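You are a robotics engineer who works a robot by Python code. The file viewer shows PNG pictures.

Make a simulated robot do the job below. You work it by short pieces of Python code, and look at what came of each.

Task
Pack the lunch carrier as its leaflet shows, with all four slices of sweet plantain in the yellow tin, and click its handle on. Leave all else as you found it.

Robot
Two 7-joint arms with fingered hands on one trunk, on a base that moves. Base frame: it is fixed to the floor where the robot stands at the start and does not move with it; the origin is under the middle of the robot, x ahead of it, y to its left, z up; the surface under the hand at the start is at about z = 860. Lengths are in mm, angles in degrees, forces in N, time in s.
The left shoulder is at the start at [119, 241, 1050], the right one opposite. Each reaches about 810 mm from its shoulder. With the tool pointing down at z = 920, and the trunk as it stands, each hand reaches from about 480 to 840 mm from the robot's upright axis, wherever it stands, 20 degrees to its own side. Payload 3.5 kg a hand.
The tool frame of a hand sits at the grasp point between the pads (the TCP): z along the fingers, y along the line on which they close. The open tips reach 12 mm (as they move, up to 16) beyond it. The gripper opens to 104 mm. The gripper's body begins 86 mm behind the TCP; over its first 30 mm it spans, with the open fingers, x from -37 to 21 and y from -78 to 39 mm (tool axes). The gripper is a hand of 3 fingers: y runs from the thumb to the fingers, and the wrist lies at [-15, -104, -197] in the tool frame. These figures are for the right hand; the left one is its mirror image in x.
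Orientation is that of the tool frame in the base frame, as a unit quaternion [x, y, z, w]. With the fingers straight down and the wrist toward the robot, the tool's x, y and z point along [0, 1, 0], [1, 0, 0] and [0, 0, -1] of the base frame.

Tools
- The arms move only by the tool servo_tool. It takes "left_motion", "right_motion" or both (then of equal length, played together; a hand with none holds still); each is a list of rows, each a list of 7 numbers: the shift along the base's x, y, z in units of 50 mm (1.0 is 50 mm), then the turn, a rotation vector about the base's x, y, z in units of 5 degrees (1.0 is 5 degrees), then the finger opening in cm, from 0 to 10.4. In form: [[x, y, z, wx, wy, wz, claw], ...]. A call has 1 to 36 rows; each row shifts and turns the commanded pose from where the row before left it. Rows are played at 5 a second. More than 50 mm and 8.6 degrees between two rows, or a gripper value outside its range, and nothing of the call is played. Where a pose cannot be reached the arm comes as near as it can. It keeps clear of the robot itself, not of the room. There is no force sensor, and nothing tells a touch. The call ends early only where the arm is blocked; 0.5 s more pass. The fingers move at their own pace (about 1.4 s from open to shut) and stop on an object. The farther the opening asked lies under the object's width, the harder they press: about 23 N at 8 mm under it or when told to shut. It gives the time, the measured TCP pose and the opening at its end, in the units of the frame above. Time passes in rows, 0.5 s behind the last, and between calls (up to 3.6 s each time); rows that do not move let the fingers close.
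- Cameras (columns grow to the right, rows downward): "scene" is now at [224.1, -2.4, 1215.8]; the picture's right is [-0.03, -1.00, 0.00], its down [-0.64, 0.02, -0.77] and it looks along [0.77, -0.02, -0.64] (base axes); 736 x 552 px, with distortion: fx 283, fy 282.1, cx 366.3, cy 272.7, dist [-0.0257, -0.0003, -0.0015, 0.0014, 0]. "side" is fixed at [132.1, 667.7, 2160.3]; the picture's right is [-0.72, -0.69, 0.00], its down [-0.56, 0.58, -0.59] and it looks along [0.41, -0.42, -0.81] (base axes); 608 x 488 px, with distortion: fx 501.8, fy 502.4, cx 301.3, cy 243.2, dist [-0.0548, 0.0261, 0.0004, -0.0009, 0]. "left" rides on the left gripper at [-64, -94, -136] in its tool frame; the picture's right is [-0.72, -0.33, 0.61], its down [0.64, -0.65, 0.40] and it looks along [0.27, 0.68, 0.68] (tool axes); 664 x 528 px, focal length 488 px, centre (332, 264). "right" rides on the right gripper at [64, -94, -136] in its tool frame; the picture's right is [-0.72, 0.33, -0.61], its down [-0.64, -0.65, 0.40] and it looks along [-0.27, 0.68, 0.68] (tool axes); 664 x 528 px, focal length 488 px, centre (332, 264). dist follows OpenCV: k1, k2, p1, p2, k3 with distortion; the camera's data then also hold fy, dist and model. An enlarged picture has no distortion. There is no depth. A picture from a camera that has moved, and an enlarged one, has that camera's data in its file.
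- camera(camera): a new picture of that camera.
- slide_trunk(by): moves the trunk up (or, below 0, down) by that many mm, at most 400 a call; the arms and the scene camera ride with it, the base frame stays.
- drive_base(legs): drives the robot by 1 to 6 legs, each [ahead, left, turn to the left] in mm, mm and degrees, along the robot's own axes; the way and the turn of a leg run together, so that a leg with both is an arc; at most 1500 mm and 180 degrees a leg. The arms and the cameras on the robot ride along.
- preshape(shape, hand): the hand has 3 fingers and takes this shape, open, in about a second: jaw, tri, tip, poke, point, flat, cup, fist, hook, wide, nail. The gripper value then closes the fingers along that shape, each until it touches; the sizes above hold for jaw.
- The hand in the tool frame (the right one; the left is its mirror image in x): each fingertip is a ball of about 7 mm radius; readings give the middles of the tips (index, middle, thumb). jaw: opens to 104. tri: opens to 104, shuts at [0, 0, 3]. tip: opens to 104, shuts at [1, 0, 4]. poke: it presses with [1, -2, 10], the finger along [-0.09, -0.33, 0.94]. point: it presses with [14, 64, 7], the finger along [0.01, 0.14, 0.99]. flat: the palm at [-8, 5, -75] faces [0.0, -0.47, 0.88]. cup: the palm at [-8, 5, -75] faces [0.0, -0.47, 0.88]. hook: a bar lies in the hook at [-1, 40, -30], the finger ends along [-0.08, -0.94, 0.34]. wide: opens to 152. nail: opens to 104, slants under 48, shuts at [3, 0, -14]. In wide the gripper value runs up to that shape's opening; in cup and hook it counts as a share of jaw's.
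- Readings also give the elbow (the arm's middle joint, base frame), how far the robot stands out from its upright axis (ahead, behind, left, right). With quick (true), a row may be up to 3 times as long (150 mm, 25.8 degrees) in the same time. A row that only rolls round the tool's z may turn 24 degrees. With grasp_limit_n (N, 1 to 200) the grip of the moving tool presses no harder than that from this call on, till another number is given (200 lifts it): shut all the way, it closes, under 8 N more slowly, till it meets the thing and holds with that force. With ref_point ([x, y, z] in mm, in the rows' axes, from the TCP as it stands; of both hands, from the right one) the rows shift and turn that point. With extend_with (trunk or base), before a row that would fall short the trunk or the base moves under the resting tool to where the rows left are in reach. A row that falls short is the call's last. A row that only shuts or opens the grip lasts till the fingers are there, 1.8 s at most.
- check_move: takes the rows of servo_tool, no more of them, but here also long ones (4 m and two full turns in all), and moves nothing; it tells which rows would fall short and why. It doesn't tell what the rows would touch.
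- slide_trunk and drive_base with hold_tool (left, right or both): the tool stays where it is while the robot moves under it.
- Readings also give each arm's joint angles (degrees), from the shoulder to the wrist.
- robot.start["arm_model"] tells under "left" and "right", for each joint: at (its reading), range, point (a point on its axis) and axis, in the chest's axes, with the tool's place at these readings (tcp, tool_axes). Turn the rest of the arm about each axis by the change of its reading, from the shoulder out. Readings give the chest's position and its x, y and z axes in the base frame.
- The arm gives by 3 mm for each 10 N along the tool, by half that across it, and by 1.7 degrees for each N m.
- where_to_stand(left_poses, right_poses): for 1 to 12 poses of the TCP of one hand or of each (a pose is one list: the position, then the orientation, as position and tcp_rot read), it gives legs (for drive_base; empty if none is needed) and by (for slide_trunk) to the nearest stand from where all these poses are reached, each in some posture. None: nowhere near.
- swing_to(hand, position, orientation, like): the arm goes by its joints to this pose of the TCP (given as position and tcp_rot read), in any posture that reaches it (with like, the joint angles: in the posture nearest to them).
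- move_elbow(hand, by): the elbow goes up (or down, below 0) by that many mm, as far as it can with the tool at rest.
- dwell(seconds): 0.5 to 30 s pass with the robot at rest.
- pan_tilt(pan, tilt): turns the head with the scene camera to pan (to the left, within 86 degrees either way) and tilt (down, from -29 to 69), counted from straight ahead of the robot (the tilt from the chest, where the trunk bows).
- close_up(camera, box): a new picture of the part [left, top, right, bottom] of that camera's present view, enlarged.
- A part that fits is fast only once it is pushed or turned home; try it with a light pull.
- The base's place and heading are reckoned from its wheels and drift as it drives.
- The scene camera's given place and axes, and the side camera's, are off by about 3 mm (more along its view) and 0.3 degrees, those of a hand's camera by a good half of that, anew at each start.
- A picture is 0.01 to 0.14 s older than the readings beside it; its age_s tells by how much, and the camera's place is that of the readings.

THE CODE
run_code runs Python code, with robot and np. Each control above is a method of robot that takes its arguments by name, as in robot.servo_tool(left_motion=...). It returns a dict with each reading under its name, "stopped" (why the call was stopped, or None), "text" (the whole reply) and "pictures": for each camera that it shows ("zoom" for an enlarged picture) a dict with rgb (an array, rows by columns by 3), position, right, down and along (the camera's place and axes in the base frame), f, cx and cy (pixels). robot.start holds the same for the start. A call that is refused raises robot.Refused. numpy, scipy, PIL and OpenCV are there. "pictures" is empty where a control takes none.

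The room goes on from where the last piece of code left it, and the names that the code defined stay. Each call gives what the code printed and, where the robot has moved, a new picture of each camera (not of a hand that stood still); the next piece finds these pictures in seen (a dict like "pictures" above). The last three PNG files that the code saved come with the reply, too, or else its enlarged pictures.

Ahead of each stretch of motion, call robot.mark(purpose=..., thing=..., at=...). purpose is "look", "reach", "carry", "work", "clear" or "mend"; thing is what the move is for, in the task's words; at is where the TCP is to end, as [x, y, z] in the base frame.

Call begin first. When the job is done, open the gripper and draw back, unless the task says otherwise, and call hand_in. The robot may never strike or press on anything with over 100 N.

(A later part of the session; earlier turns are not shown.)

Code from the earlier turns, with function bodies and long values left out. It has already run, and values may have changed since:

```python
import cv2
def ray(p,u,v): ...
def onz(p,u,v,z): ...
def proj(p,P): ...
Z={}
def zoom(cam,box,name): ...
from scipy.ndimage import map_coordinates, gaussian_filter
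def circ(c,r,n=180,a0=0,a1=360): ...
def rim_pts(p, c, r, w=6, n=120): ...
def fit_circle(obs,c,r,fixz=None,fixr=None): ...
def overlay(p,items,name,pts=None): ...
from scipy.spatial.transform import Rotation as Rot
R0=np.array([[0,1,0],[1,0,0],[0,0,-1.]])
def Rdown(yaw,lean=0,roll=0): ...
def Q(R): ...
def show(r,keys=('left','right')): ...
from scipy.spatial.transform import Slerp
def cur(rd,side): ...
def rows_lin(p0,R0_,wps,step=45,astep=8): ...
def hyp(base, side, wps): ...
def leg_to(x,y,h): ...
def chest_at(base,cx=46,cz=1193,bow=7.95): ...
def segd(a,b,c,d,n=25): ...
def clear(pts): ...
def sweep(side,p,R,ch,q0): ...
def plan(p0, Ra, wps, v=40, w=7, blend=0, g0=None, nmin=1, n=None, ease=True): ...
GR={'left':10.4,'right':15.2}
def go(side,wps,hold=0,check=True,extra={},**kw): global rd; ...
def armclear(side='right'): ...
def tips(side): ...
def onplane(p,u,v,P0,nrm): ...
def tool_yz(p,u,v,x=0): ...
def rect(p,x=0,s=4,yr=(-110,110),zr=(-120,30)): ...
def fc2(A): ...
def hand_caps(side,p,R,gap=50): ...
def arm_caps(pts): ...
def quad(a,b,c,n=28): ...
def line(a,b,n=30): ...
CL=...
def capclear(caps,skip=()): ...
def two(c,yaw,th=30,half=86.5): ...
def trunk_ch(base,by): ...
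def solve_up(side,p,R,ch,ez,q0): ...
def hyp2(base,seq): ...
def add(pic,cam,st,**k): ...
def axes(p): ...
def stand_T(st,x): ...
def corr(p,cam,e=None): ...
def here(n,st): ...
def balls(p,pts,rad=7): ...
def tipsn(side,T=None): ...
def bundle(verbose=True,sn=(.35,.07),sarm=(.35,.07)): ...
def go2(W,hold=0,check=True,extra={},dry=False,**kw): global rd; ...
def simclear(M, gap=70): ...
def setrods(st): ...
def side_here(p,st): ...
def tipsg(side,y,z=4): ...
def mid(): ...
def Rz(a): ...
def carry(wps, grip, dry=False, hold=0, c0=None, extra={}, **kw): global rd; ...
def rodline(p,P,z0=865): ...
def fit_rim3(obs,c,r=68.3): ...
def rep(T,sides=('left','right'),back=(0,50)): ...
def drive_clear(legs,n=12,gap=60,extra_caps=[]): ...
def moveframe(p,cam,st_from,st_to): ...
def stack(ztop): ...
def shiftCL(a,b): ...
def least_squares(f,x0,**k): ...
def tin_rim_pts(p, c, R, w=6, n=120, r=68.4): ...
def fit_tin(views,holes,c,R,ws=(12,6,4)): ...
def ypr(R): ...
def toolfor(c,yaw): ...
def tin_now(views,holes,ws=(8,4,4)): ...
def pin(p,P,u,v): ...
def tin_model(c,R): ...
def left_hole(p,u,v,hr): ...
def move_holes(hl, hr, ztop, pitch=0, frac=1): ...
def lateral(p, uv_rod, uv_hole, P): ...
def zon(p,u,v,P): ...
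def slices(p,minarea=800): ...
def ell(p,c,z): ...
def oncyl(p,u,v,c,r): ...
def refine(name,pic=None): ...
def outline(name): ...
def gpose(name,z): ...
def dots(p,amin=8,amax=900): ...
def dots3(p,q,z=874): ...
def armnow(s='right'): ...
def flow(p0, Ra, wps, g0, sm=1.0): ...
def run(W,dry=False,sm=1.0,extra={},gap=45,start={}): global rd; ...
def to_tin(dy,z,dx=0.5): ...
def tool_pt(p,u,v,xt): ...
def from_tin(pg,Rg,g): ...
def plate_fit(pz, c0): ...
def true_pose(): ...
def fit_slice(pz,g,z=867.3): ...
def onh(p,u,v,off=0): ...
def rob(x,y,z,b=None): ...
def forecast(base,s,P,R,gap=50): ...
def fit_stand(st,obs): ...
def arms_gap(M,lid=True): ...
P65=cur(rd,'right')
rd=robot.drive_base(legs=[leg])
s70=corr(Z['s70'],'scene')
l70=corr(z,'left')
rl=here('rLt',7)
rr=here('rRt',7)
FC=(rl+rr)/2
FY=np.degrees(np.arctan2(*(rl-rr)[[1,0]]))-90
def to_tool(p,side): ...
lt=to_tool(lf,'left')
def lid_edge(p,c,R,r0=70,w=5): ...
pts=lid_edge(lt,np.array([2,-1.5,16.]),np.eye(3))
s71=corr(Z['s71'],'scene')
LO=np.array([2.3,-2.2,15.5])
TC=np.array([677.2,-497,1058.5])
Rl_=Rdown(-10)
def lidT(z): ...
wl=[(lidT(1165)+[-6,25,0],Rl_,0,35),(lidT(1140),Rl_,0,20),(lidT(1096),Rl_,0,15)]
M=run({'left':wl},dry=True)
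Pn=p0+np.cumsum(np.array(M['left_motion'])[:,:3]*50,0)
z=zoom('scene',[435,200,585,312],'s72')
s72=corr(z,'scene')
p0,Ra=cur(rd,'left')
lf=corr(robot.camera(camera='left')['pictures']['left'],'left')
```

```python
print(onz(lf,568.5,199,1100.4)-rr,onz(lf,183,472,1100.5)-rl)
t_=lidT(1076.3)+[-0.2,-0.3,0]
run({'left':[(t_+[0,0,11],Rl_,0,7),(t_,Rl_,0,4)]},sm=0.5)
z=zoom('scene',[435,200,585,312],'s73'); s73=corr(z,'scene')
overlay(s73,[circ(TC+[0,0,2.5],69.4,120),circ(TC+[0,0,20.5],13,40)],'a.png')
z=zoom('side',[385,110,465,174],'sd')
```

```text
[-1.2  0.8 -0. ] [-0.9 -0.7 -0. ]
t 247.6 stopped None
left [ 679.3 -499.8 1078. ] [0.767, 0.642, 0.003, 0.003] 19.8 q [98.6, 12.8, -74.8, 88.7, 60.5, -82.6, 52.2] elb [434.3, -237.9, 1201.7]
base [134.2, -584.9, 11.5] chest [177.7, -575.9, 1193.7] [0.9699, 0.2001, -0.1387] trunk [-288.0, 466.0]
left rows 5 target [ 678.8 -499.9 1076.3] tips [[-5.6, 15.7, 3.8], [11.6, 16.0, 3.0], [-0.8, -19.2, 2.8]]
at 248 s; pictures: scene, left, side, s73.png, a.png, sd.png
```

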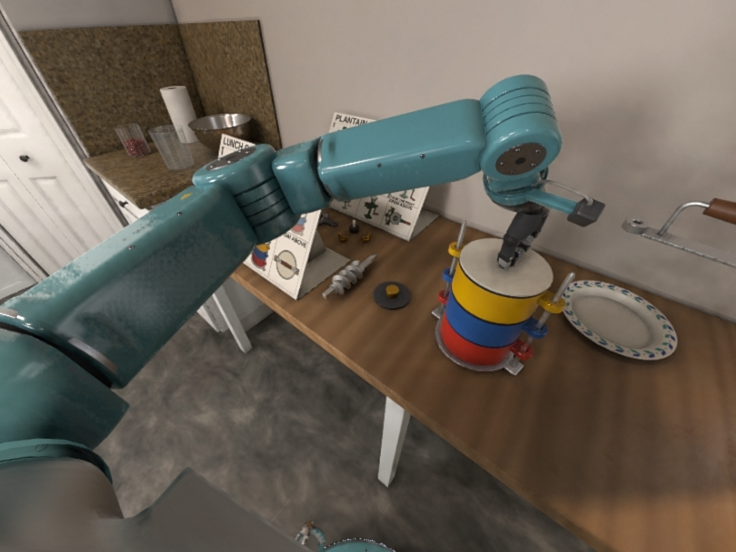

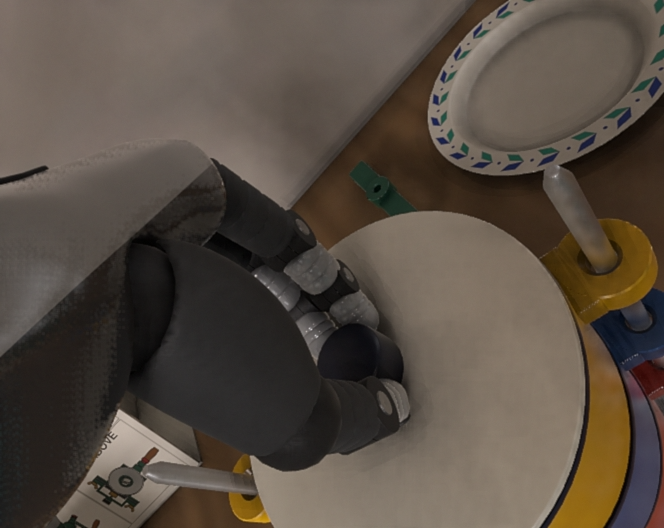

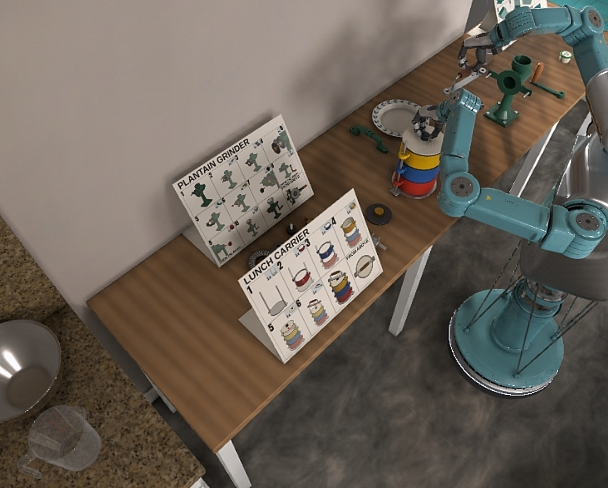

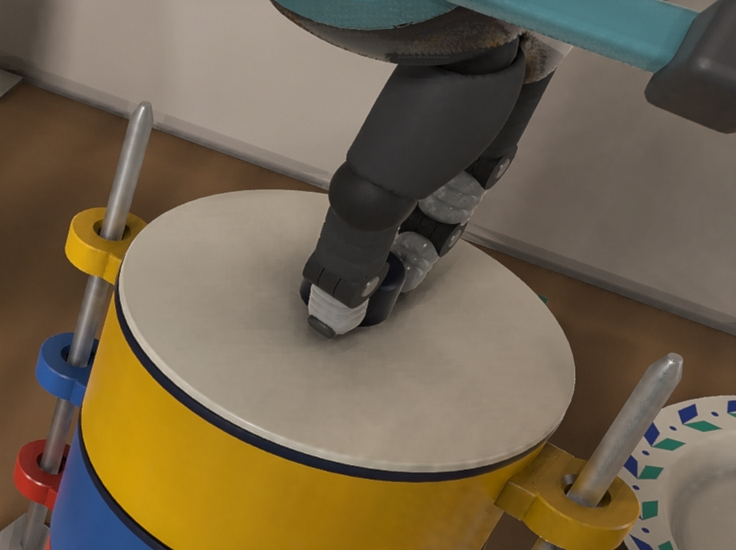

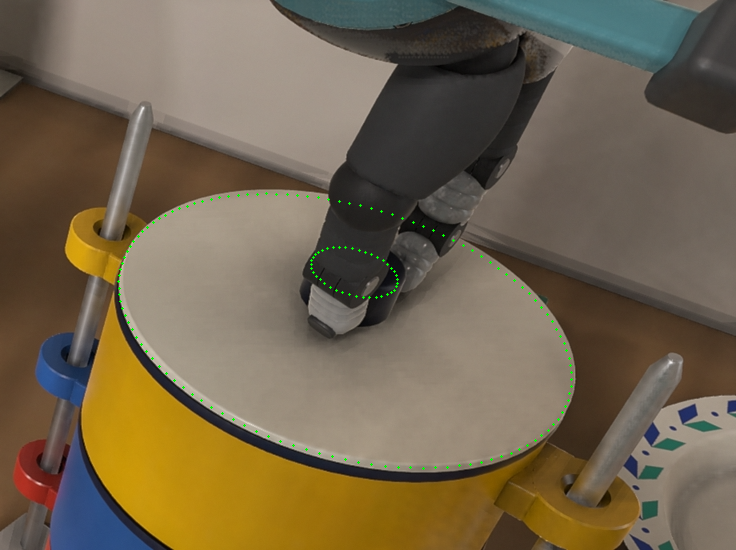

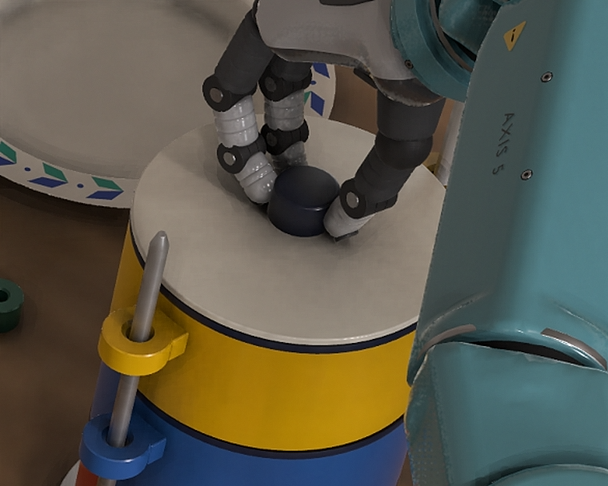

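```python
zoom('right',[10,200,150,311],'r74a'); zoom('right',[330,430,452,527],'r74b'); zoom('scene',[606,180,736,278],'s74')
show(rd)
```

```text
t 247.6 stopped None
left [ 679.3 -499.8 1078. ] [0.767, 0.642, 0.003, 0.003] 19.8 q [98.6, 12.8, -74.8, 88.7, 60.5, -82.6, 52.2] elb [434.3, -237.9, 1201.7]
right [ 682.8 -697.  1215.5] [0.752, 0.659, 0.0, -0.003] 15.1 q [136.2, 42.3, -97.2, 100.8, 85.4, -93.9, 74.2] elb [470.7, -947.9, 1337.0]
base [134.2, -584.9, 11.5] chest [177.7, -575.9, 1193.7] [0.9699, 0.2001, -0.1387] trunk [-288.0, 466.0]
at 248 s; pictures: r74a.png, r74b.png, s74.png
```

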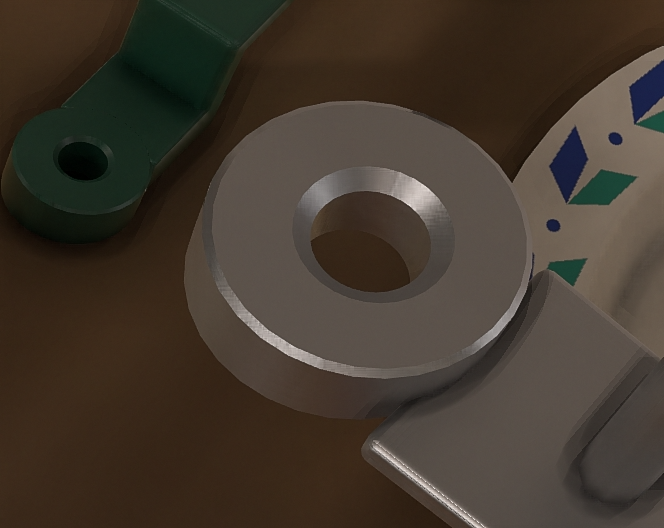

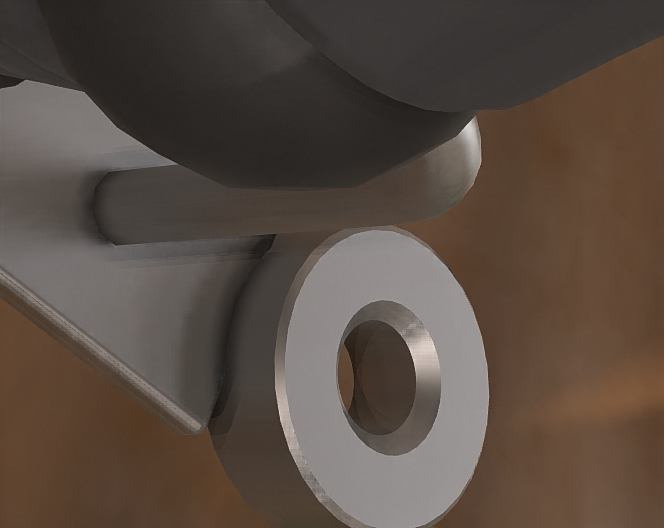

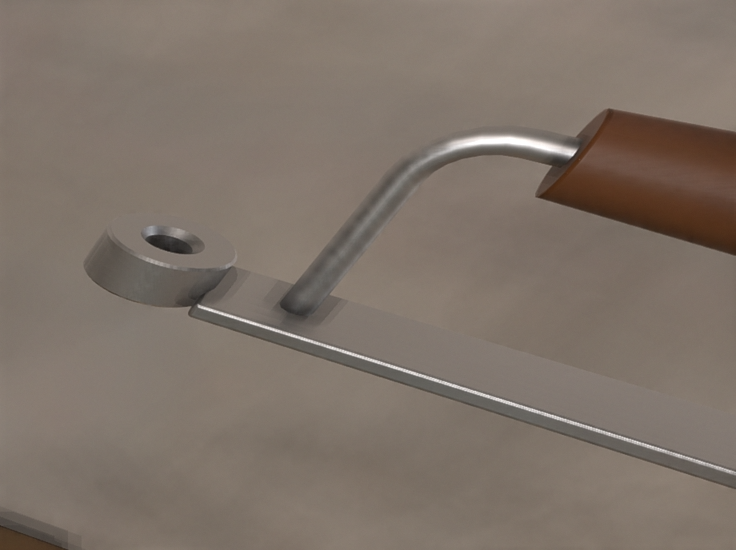

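```python
def tool_pic(name,P=None):
    p=corr(Z[name],'right'); f_=Z[name]
    # camera axes in the tool frame are fixed; take them from the nominal mount
    p0,Ra=P if P is not None else cur(rd,'right')
    q=dict(p); q.update(position=Ra.T@(p['position']-p0),right=Ra.T@p['right'],down=Ra.T@p['down'],along=Ra.T@p['along']); return q
def edges(p,P3,N3,w,thr=2.0):
    # P3: points of a model edge, N3: their outward directions; strongest step within +-w mm
    g=gaussian_filter(p['rgb'].astype(float),(1.2,1.2,0)); out=[]; ts=np.linspace(-w,w,41)
    for i,(a,n) in enumerate(zip(P3,N3)):
        uv=proj(p,a+ts[:,None]*n)
        if uv.min()<2 or uv[:,0].max()>g.shape[1]-3 or uv[:,1].max()>g.shape[0]-3: continue
        c=np.stack([map_coordinates(g[...,k],uv.T[::-1],order=1) for k in range(3)],1); d=np.linalg.norm(np.gradient(c,axis=0),axis=1)/np.linalg.norm(uv[1]-uv[0])
        j=d.argmax()
        if d[j]>thr and 0<j<40: out.append((i,uv[j]))
    return out
AN=np.linspace(0,2*np.pi,60,endpoint=False); UN=np.stack([np.cos(AN),np.sin(AN),0*AN],1)
def ring_fit(p,c,R,r,w=0.6):
    for it in range(3):
        E=edges(p,c+r*UN@R.T,UN@R.T,w); pts=np.array([e[1] for e in E]); n=R[:,2]
        X=np.array([o+d*((c-o)@n)/(d@n) for o,d in (ray(p,*q) for q in pts)]); X=(X-c)@R
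        s=least_squares(lambda x:np.hypot(X[:,0]-x[0],X[:,1]-x[1])-x[2],[0,0,r],loss='cauchy',f_scale=.05); c=c+R@[s.x[0],s.x[1],0]; r=s.x[2]
    return c,r,len(pts),np.median(abs(s.fun)),pts
for nm,uv in (('r65a',(312.5,265)),('r65b',(364.5,358.5))):
    p=corr(Z[nm],'right'); c=onz(p,*uv,871.2); out=ring_fit(p,c,np.eye(3),6.0); print(nm,out[:4])
    overlay(p,[circ(out[0],out[1],60)],nm+'o.png',out[4])
    print(ring_fit(p,out[0],np.eye(3),11.7,0.4)[:4])
print(P65[0])
```

```text
r65a (array([561.6, 544.5, 871.2]), np.float64(5.925621450549526), 58, np.float64(0.02572844155815668))
(array([561.8, 544.5, 871.2]), np.float64(11.664230425920815), 54, np.float64(0.09570153036100315))
r65b (array([544.7, 372.9, 871.2]), np.float64(5.8800259460488515), 58, np.float64(0.03012760687433147))
(array([544.6, 372.9, 871.2]), np.float64(11.513369798448919), 57, np.float64(0.0687802891331124))
[554.7 460.  912.5]
at 248 s; pictures: r65ao.png, r65bo.png
```

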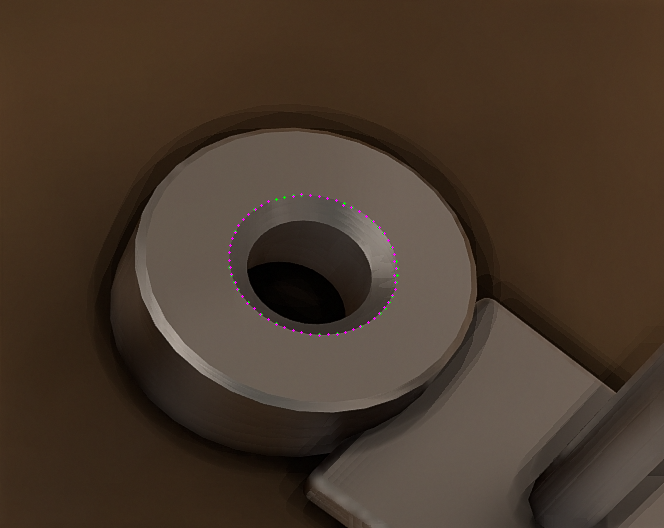

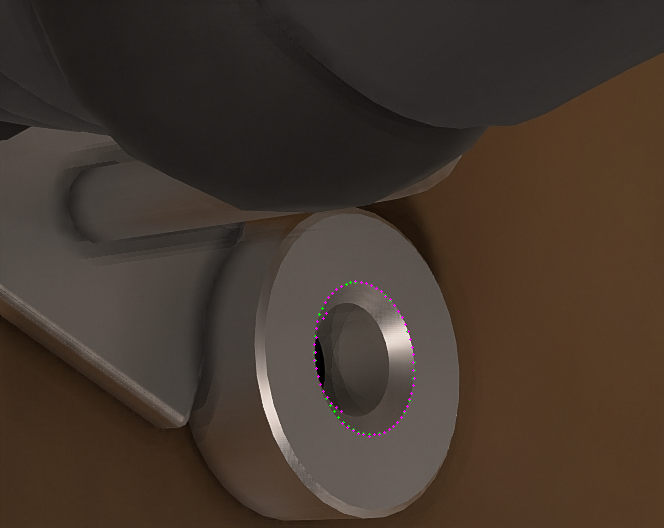

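```python
def handle_fit(views,c,R,init=None,show_=None):
    # views: (picture, ring sign); handle axes: x across, y toward ring 1, z up; origin midway between ring tops
    if init:
        def f0(x):
            Rr=Rot.from_rotvec(x[3:],degrees=True).as_matrix()@R
            return np.r_[np.concatenate([(proj(p,c+x[:3]+Rr@[0,86.05*sg,0])[0]-uv)*0.1 for (p,sg),uv in zip(views,init)]),x[3:]*0.02,x[:3]*0.02]
        s=least_squares(f0,np.zeros(6)); c=c+s.x[:3]; R=Rot.from_rotvec(s.x[3:],degrees=True).as_matrix()@R
    obs=[]
    for k,(p,sg) in enumerate(views):
        c1=c+R@[0,86.05*sg,0]
        if init:
            o,d=ray(p,*init[k]); c1=o+d*((c1-o)@R[:,2])/(d@R[:,2])
        obs.append(ring_fit(p,c1,R,5.9)[4])
    def f(x):
        cc=c+x[:3]; Rr=Rot.from_rotvec(x[3:6],degrees=True).as_matrix()@R; res=[]
        for k,((p,sg),pts) in enumerate(zip(views,obs)):
            c1=cc+Rr@[0,86.05*sg,0]; uv=proj(p,c1+5.9*circ([0,0,0],1,360)@Rr.T); s_=p['f']/((c1-p['position'])@p['along'])
            if p['rgb'].shape[1]!=664: uv=uv+x[6:8]*s_
            t=np.roll(uv,-1,0)-uv; t/=np.linalg.norm(t,axis=1)[:,None]+1e-12
            for q in pts:
                i=np.argmin(((uv-q)**2).sum(1)); d=q-uv[i]; res.append((d[0]*t[i,1]-d[1]*t[i,0])/s_/0.12)
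        return np.r_[res,x[6:8]/1.0]
    s=least_squares(f,np.zeros(8),loss='soft_l1',f_scale=.7)
    c=c+s.x[:3]; R=Rot.from_rotvec(s.x[3:6],degrees=True).as_matrix()@R
    print('n',[len(o) for o in obs],'med',np.median(abs(s.fun))*0.12,'other cam shift',s.x[6:8],'centre',c,'yaw,pitch,roll',Rot.from_matrix(R).as_euler('ZYX',degrees=True))
    return c,R
va=[(corr(Z['r65a'],'right'),1),(corr(Z['r65b'],'right'),-1)]
c65,R65=handle_fit(va,np.array([553.2,458.7,871.2]),Rz(-5.6),[(312.5,265),(364.5,358.5)])
print('in tool',P65[1].T@(c65-P65[0]))
p0,Ra=cur(rd,'right')
va=[(corr(Z['r74a'],'right'),1),(corr(Z['r74b'],'right'),-1),(corr(Z['s74'],'scene'),1)]
cH,RH=handle_fit(va,p0+Ra@P65[1].T@(c65-P65[0]),Ra@P65[1].T@R65,[(373.5,234),(389,377.5),(173,240.5)])
print('in tool',Ra.T@(cH-p0),'tool ypr',Rot.from_matrix(Ra@R0.T).as_euler('ZYX',degrees=True))
def hmodel(c,R):
    L=[circ([0,86.05*s,0],5.9,30) for s in(1,-1)]+[circ([0,86.05*s,-11],12.4,40) for s in(1,-1)]+[np.stack([np.full(40,sx*10.5),np.linspace(-74,74,40),np.full(40,-8.2)],1) for sx in(1,-1)]+[np.stack([9*np.cos(AN[::2]),np.full(30,41.),39.5+9*np.sin(AN[::2])],1)]
    return [a@R.T+c for a in L]
overlay(corr(Z['s74'],'scene'),hmodel(cH,RH),'a.png'); overlay(corr(robot.camera(camera='right')['pictures']['right'],'right'),hmodel(cH,RH),'b.png')
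```

```text
n [58, 59] med 0.02953391331233275 other cam shift [0. 0.] centre [552.8 458.8 871.8] yaw,pitch,roll [-5.6  0.   0.2]
in tool [-1.2 -1.8 40.7]
n [60, 60, 44] med 0.05020936174456248 other cam shift [-0.3 -0.3] centre [ 683.3 -701.  1173.3] yaw,pitch,roll [-9.8 -2.3 -0.9]
in tool [-4.1  1.2 42.2] tool ypr [-7.5  0.3  0.2]
at 248 s; pictures: a.png, b.png
```

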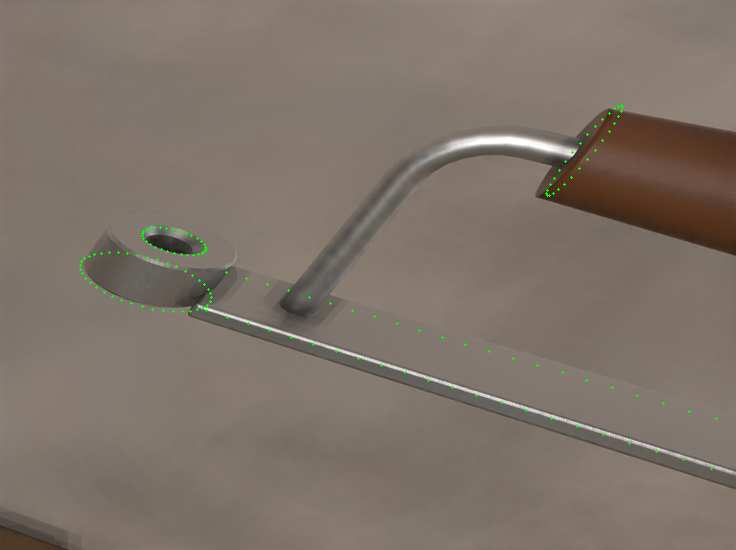

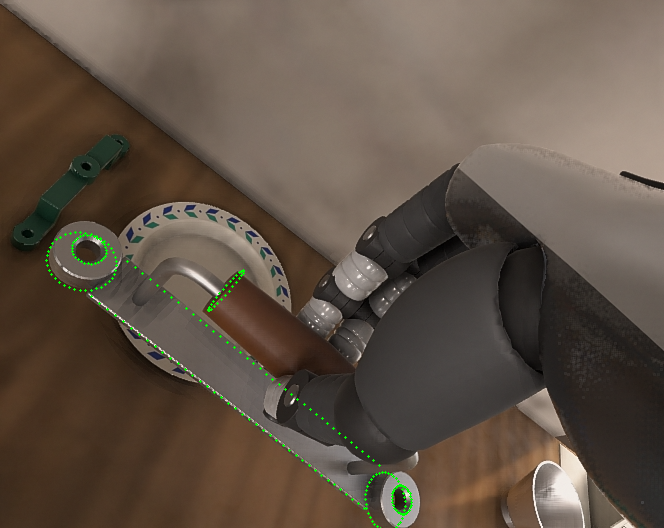

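```python
print(rd['right_fingertips'],rd['right_grip_width']); print(rd['text'])
zoom('right',[240,230,440,430],'r75')
```

```text
[[5.1, 12.2, 2.8], [-10.9, 12.8, 3.4], [1.3, -17.7, 2.8]] 15.1
t: 247.6
left_position: [679.3, -499.8, 1078.0]
left_tcp_rot: [0.767, 0.642, 0.003, 0.003]
left_grip_width: 19.8
left_shape: jaw
left_fingertips: [[-5.6, 15.7, 3.8], [11.6, 16.0, 3.0], [-0.8, -19.2, 2.8]]
left_joint angles: [98.6, 12.8, -74.8, 88.7, 60.5, -82.6, 52.2]
left_elbow: [434.3, -237.9, 1201.7]
right_position: [682.8, -697.0, 1215.5]
right_tcp_rot: [0.752, 0.659, 0.0, -0.003]
right_grip_width: 15.1
right_shape: jaw
right_fingertips: [[5.1, 12.2, 2.8], [-10.9, 12.8, 3.4], [1.3, -17.7, 2.8]]
right_joint angles: [136.2, 42.3, -97.2, 100.8, 85.4, -93.9, 74.2]
right_elbow: [470.7, -947.9, 1337.0]
left joints allow a turn about the tool's z of: [90.0, -90.0]
trunk travel left (down, up): [-288.0, 466.0]
robot x, y, heading: [134.2, -584.9, 11.5]
stands out: [614.0, 240.0, 346.0, 489.0]
chest position: [177.7, -575.9, 1193.7]
chest axes: [[0.9699, 0.2001, -0.1387], [-0.202, 0.9794, 0.0], [0.1358, 0.028, 0.9903]]
head pan, tilt: [24.0, 41.9]
at 248 s; pictures: r75.png
```

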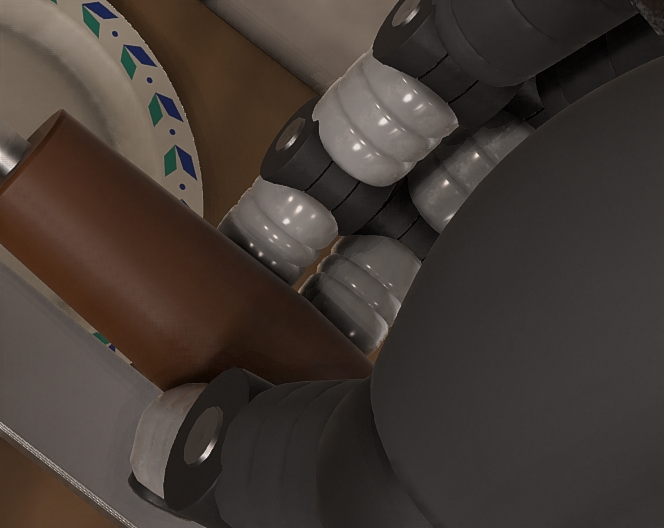

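```python
p0,Ra=cur(rd,'right'); HO=Ra.T@(cH-p0); HR=Ra.T@RH
def tool_for(c,R,HO,HR):
    Rt=R@HR.T; return np.array(c)-Rt@HO,Rt
HRm=Slerp([0,1],Rot.from_matrix([HR,P65[1].T@R65]))(0.4).as_matrix(); HOm=np.array([-3.5,0.3,42])
ph,Rh=tool_for([FC[0],FC[1],1125],Rz(FY),HOm,HRm); print(ph,Rot.from_matrix(Rh@R0.T).as_euler('ZYX',degrees=True))
pl_=cur(rd,'left')[0]
PK=np.array([630,-272,1190.])
wl=[(pl_+[0,0,50],Rl_,4.2,18),((665,-440,1165),Rl_,4.2,32),(PK,Rdown(-18),4.2,36)]
wr=[(p0+[0,20,0],Ra,0,5),(ph+[0,-25,32],Rh,0,28),(ph+[0,0,14],Rh,0,16),(ph,Rh,0,8)]
GR['left']=4.2
M=run({'left':wl,'right':wr},dry=True); print(arms_gap(M,lid=False))
```

```text
[ 679.  -494.6 1167. ] [-12.6   1.5   0.6]
16 rows every row is in reach
left {'rodL': 47, 'rodR': 70, 'leaf1': 138, 'leaf2': 356, 'grinder': 433, 'wall': 343, 'pins': 402, 'stack': 32, 'jug': 864} q [103.  43. -59.  91.  83. -89.  17.] elbow [ 340. -104. 1228.]
right {'rodL': 89, 'rodR': 88, 'leaf1': 316, 'leaf2': 401, 'grinder': 177, 'wall': 331, 'pins': 222, 'stack': 101, 'jug': 1136} q [128.   6. -99.  76.  85. -93.  91.] elbow [ 505. -758. 1340.]
[[679.0, -500.0, 1083.0], [679.0, -500.0, 1096.0], [679.0, -500.0, 1113.0], [677.0, -491.0, 1131.0], [672.0, -469.0, 1147.0], [665.0, -441.0, 1161.0], [659.0, -409.0, 1170.0], [651.0, -375.0, 1175.0], [644.0, -341.0, 1180.0], [637.0, -306.0, 1185.0], [632.0, -281.0, 1189.0], [630.0, -272.0, 1190.0], [630.0, -272.0, 1190.0], [630.0, -272.0, 1190.0], [630.0, -272.0, 1190.0], [630.0, -272.0, 1190.0]]
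[[683.0, -696.0, 1216.0], [683.0, -692.0, 1216.0], [683.0, -687.0, 1216.0], [683.0, -683.0, 1216.0], [683.0, -674.0, 1215.0], [682.0, -656.0, 1213.0], [682.0, -629.0, 1211.0], [681.0, -603.0, 1208.0], [680.0, -576.0, 1205.0], [680.0, -550.0, 1202.0], [679.0, -526.0, 1198.0], [679.0, -509.0, 1191.0], [679.0, -499.0, 1183.0], [679.0, -495.0, 1175.0], [679.0, -495.0, 1169.0], [679.0, -495.0, 1167.0]]
[105, 96, 81, 70, 68, 69, 73, 83, 94, 106, 112, 106, 98, 95, 95, 96]
at 248 s; pictures: scene, side
```

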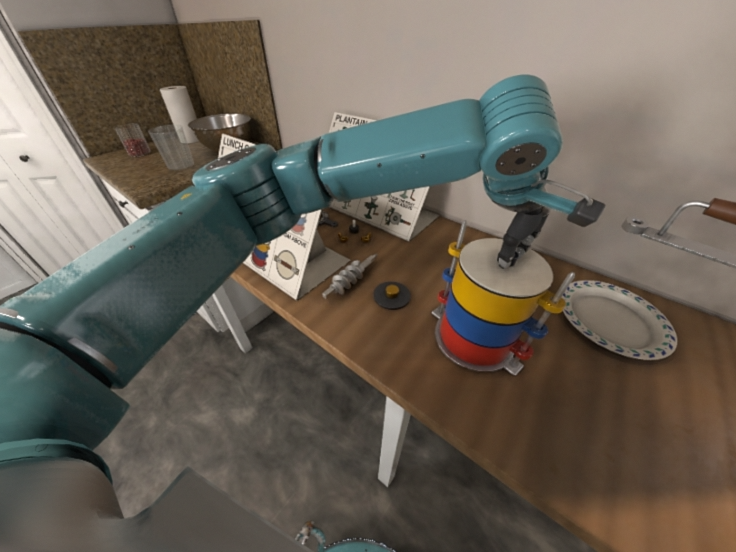

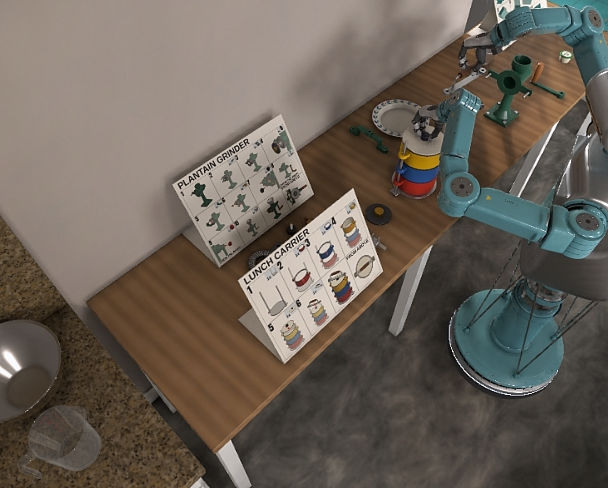

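```python
robot.mark(purpose='clear',thing='lid on the yellow tin',at=[float(a) for a in PK])
rd=robot.servo_tool(left_motion=[[0,0,0,0,0,0,4.2]]); print(rd['left_grip_width'],rd['right_fingertips'])
robot.mark(purpose='carry',thing='handle, onto the rods',at=[float(ph[0]),float(ph[1]),1133])
run({'left':wl,'right':wr},extra=dict(grasp_limit_n=15),start={'left':(679,-499.8,1076.8)})
zoom('right',[0,180,200,339],'r76a'); zoom('right',[320,400,481,528],'r76b'); zoom('scene',[435,190,595,310],'s76')
```

```text
40.6 [[5.1, 12.2, 2.8], [-10.9, 12.8, 3.4], [0.0, -18.1, 2.2]]
t 252.6 stopped None
left [ 630.3 -273.2 1190.4] [0.808, 0.589, 0.0, -0.004] 40.6 q [102.8, 42.5, -58.1, 90.7, 82.3, -90.4, 17.2] elb [340.4, -105.1, 1228.7]
right [ 678.9 -495.3 1166.6] [0.779, 0.626, -0.002, -0.013] 16.4 q [127.6, 6.4, -98.3, 76.6, 84.0, -93.2, 91.2] elb [506.9, -760.6, 1338.3]
base [134.2, -584.9, 11.5] chest [179.1, -577.1, 1193.9] [0.9702, 0.2001, -0.1366] trunk [-288.0, 466.0]
left rows 16 target [ 630. -272. 1190.] tips [[-6.7, 28.1, 3.8], [11.1, 27.7, 4.1], [-0.2, -28.8, 2.9]]
right rows 16 target [ 679.  -494.6 1167. ] tips [[6.2, 11.0, 2.7], [-10.4, 14.7, 3.9], [0.0, -18.1, 2.2]]
at 253 s; pictures: scene, right, left, side, r76a.png, r76b.png, s76.png
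```

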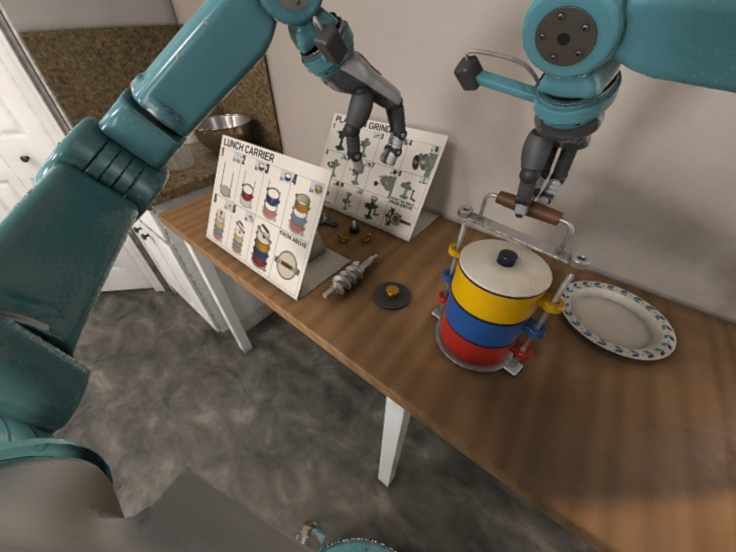

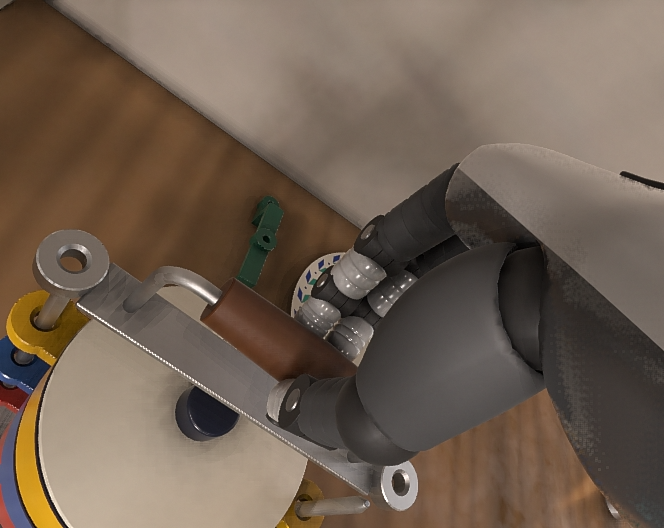

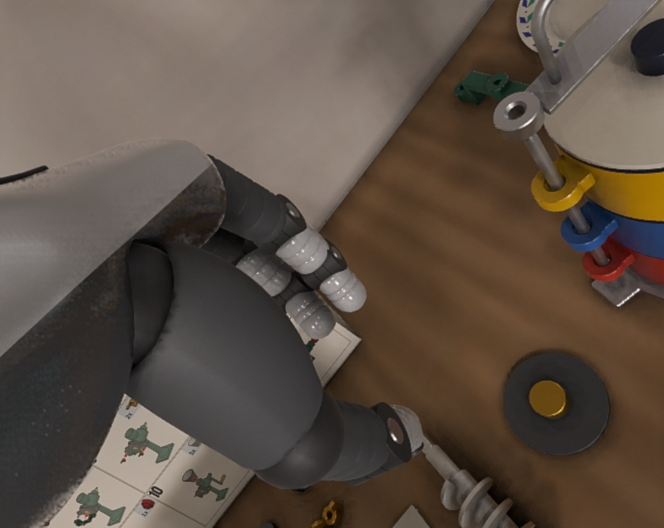

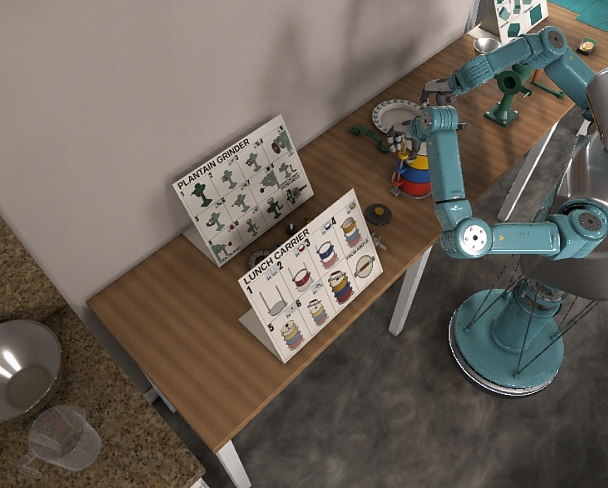

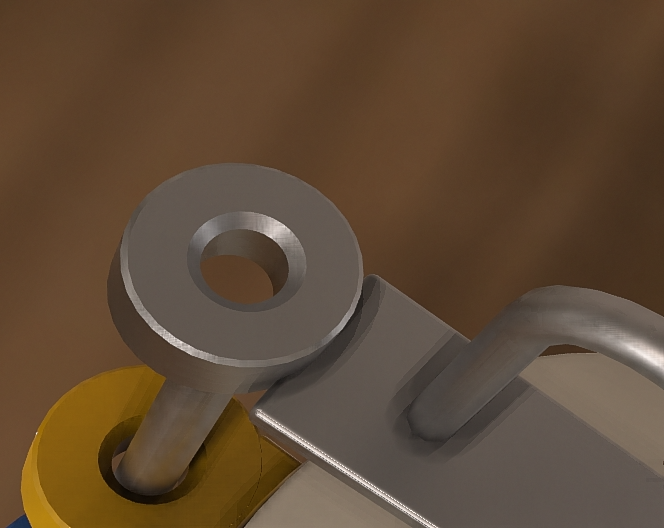

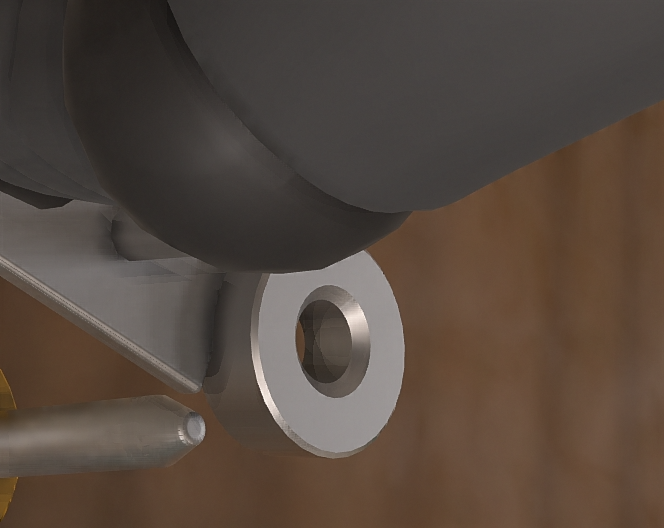

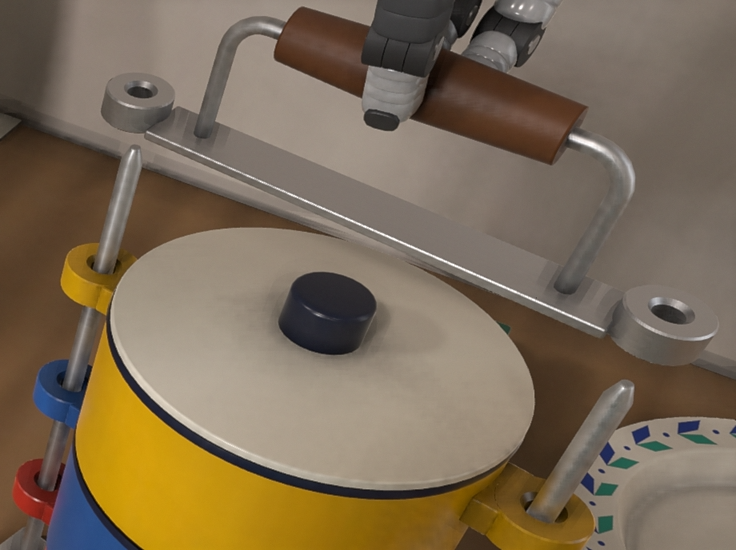

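```python
zoom('left',[470,70,620,189],'l76')
r76a,r76b,s76,l76=corr(Z['r76a'],'right'),corr(Z['r76b'],'right'),corr(Z['s76'],'scene'),corr(Z['l76'],'left')
p0,Ra=cur(rd,'right')
va=[(r76a,1),(r76b,-1),(s76,1),(s76,-1)]
cH,RH=handle_fit(va,p0+Ra@HOm,Ra@HRm,[(246.5,261),(332.5,341),(141,90),(671,311)])
print('in tool',Ra.T@(cH-p0))
for s,rod in((1,rl),(-1,rr)): print('ring',cH+RH@[0,86.05*s,0],'bottom minus rod',cH+RH@[0,86.05*s,-11.2]-rod)
def rodm(P): return P+np.linspace(0,-60,13)[:,None]*[0,0,1]
for nm,p in(('a',r76a),('b',r76b),('c',l76)): overlay(p,hmodel(cH,RH)+[rodm(rl),rodm(rr)],nm+'.png')
print(proj(s76,[rl,rr]),proj(r76b,rr))
```

```text
n [60, 60, 51, 48] med 0.058266607159350045 other cam shift [-0.3 -0.1] centre [ 678.9 -496.9 1125.1] yaw,pitch,roll [-9.7 -1.9  1.1]
in tool [-2.1  1.3 41.5]
ring [ 693.3 -412.1 1126.7] bottom minus rod [-4.5  2.  15. ]
ring [ 664.5 -581.8 1123.5] bottom minus rod [ 8.1 -0.7 11.9]
[[134.2 148.5]
 [626.7 384.4]] [[187.7 421.4]]
at 253 s; pictures: a.png, b.png, c.png
```

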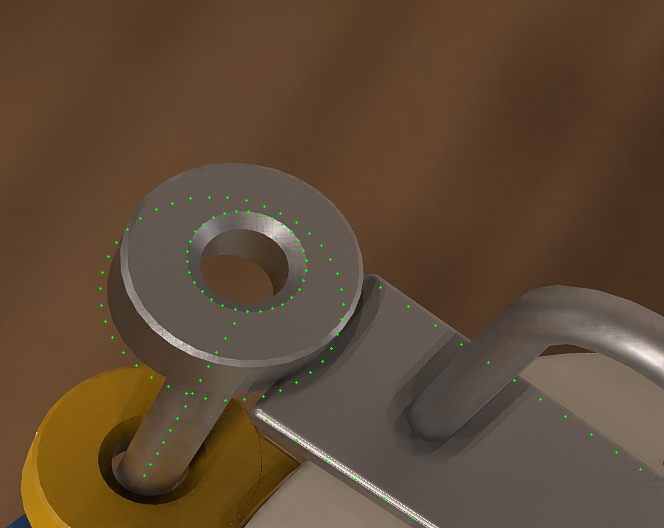

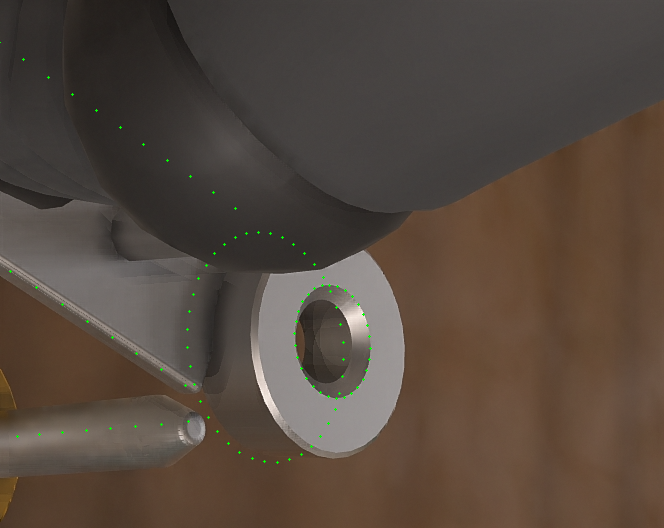

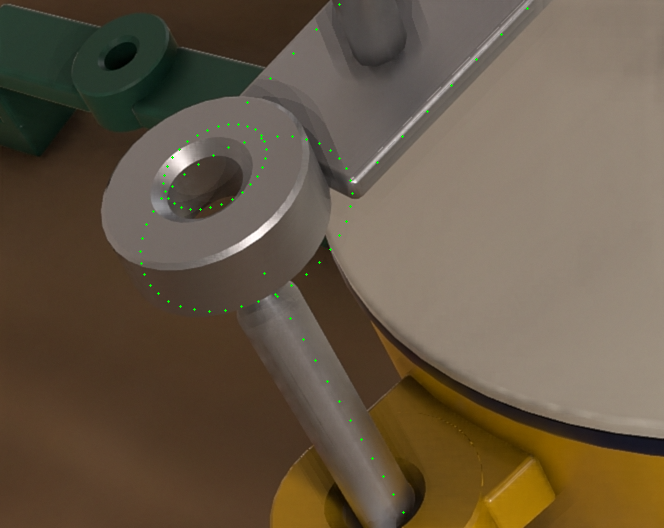

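```python
def move_handle(cH,RH,c2,R2,v=5,w=2.5,extra={},sm=0.5,via=[]):
    p0,Ra=cur(rd,'right'); ho=Ra.T@(cH-p0); hr=Ra.T@RH
    return run({'right':[(*tool_for(c,R,ho,hr),GR['right'],v,w) for c,R in via+[(c2,R2)]]},sm=sm,extra=extra)
def hR(tilt,yaw=None): return Rz(FY if yaw is None else yaw)@Rot.from_euler('x',tilt,degrees=True).as_matrix()
off=np.array([-0.5,-0.2,0])   # the hand camera sees the rods this far from the model
HOb,HRb=Ra.T@(cH-p0),Ra.T@RH
move_handle(cH,RH,np.array([FC[0],FC[1],1115])+off,hR(-1.0))
def shots(n):
    zoom('right',[0,180,200,339],'r%da'%n); zoom('right',[320,400,481,528],'r%db'%n); zoom('scene',[435,190,595,310],'s%d'%n)
    return corr(Z['r%da'%n],'right'),corr(Z['r%db'%n],'right'),corr(Z['s%d'%n],'scene')
ra,rb,sc_=shots(77)
```

```text
t 253.7 stopped None
right [ 679.  -495.3 1156. ] [0.803, 0.595, -0.027, -0.015] 16.4 q [126.4, 3.5, -99.0, 71.9, 85.6, -96.3, 92.1] elb [504.3, -742.3, 1331.8]
base [134.2, -584.9, 11.5] chest [179.1, -577.1, 1193.9] [0.9702, 0.2001, -0.1367] trunk [-288.0, 466.0]
right rows 4 target [ 678.9 -494.9 1156.4] tips [[6.2, 11.0, 2.7], [-10.4, 14.7, 3.9], [0.0, -18.1, 2.2]]
at 254 s; pictures: scene, right, side, r77a.png, r77b.png, s77.png
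```

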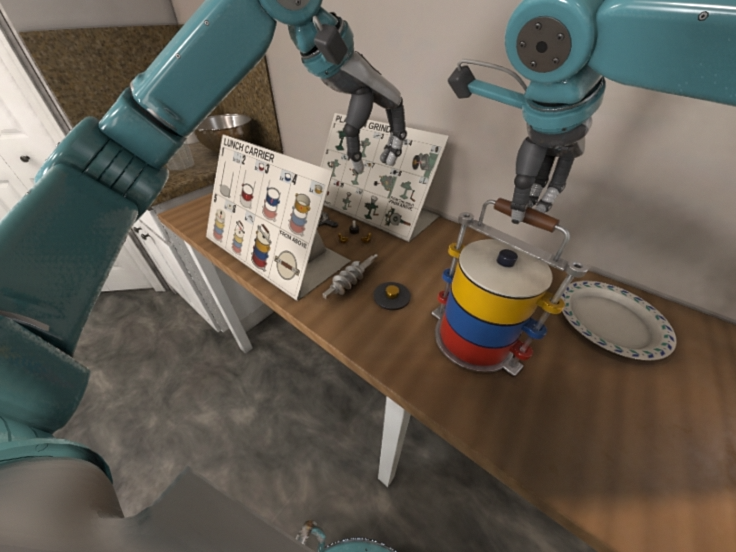

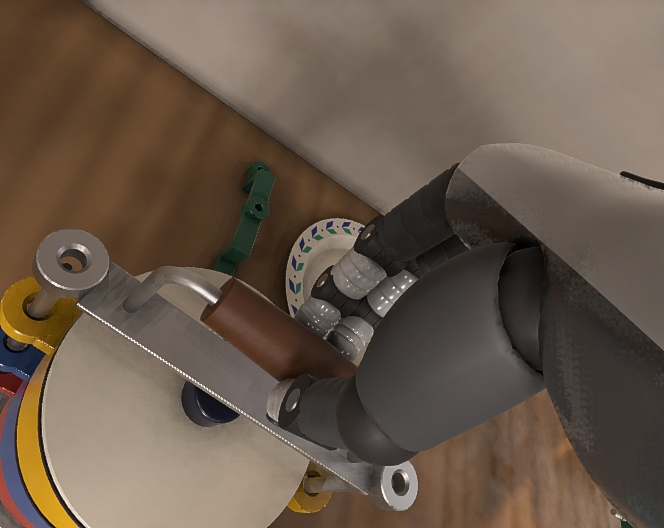

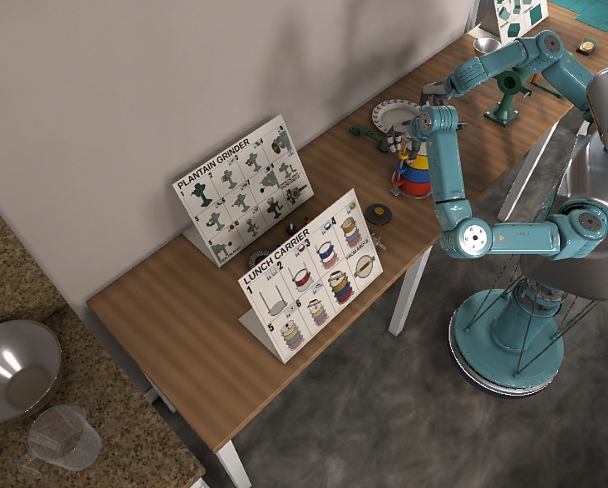

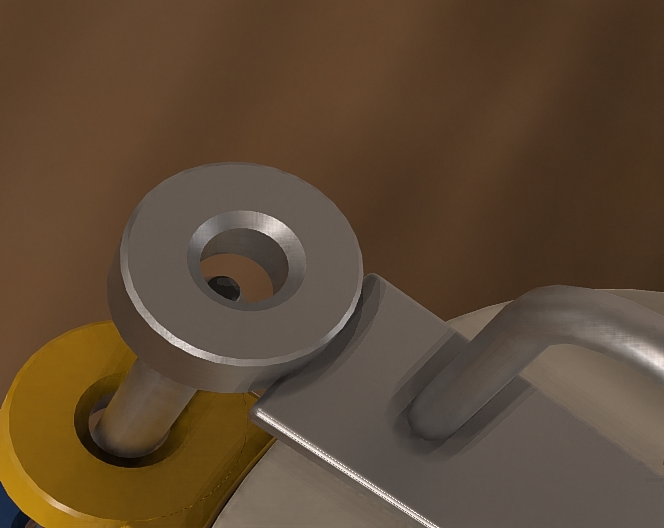

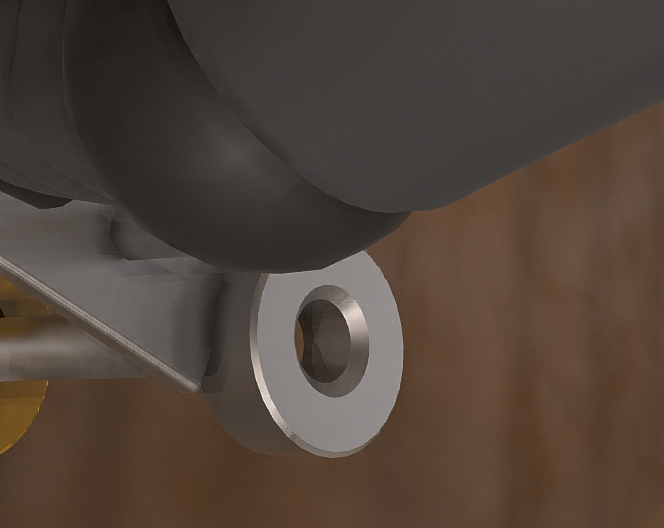

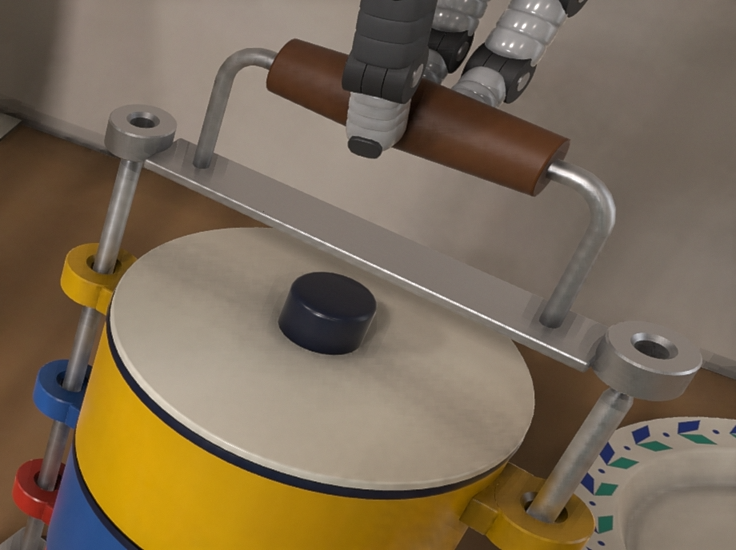

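```python
p0,Ra=cur(rd,'right')
va=[(ra,1),(rb,-1),(sc_,1),(sc_,-1)]
cH,RH=handle_fit(va,p0+Ra@HOb,Ra@HRb,[(246,260),(332,341),(143,121),(654,346)])
for s,rod in((1,rl),(-1,rr)): print('ring',cH+RH@[0,86.05*s,0],'axis at tip height minus rod',cH+RH@[0,86.05*s,-14]-rod)
print('rod L as the hand camera sees it',onz(ra,222,290,1100.5)-rl)
print(proj(sc_,[rl,rr]))
zoom('left',[470,70,620,189],'l77'); l77=corr(Z['l77'],'left')
def axis_(s): return cH+RH@[0,86.05*s,0]+np.linspace(0,-60,21)[:,None]*[0,0,1]
for nm,p in(('a',sc_),('b',rb),('c',l77)): overlay(p,[axis_(1),axis_(-1)]+hmodel(cH,RH)[:2],nm+'.png')
```

```text
n [60, 60, 32, 54] med 0.04150648443204029 other cam shift [-1.3  0.8] centre [ 678.5 -498.6 1114.8] yaw,pitch,roll [-14.   -0.2  -1. ]
ring [ 699.3 -415.1 1113.2] axis at tip height minus rod [ 1.1 -1.4 -1.3]
ring [ 657.7 -582.1 1116.3] axis at tip height minus rod [ 0.9 -1.4  1.9]
rod L as the hand camera sees it [ 2.2 -0.8 -0. ]
[[134.3 148.2]
 [626.8 384. ]]
at 254 s; pictures: a.png, b.png, c.png
```

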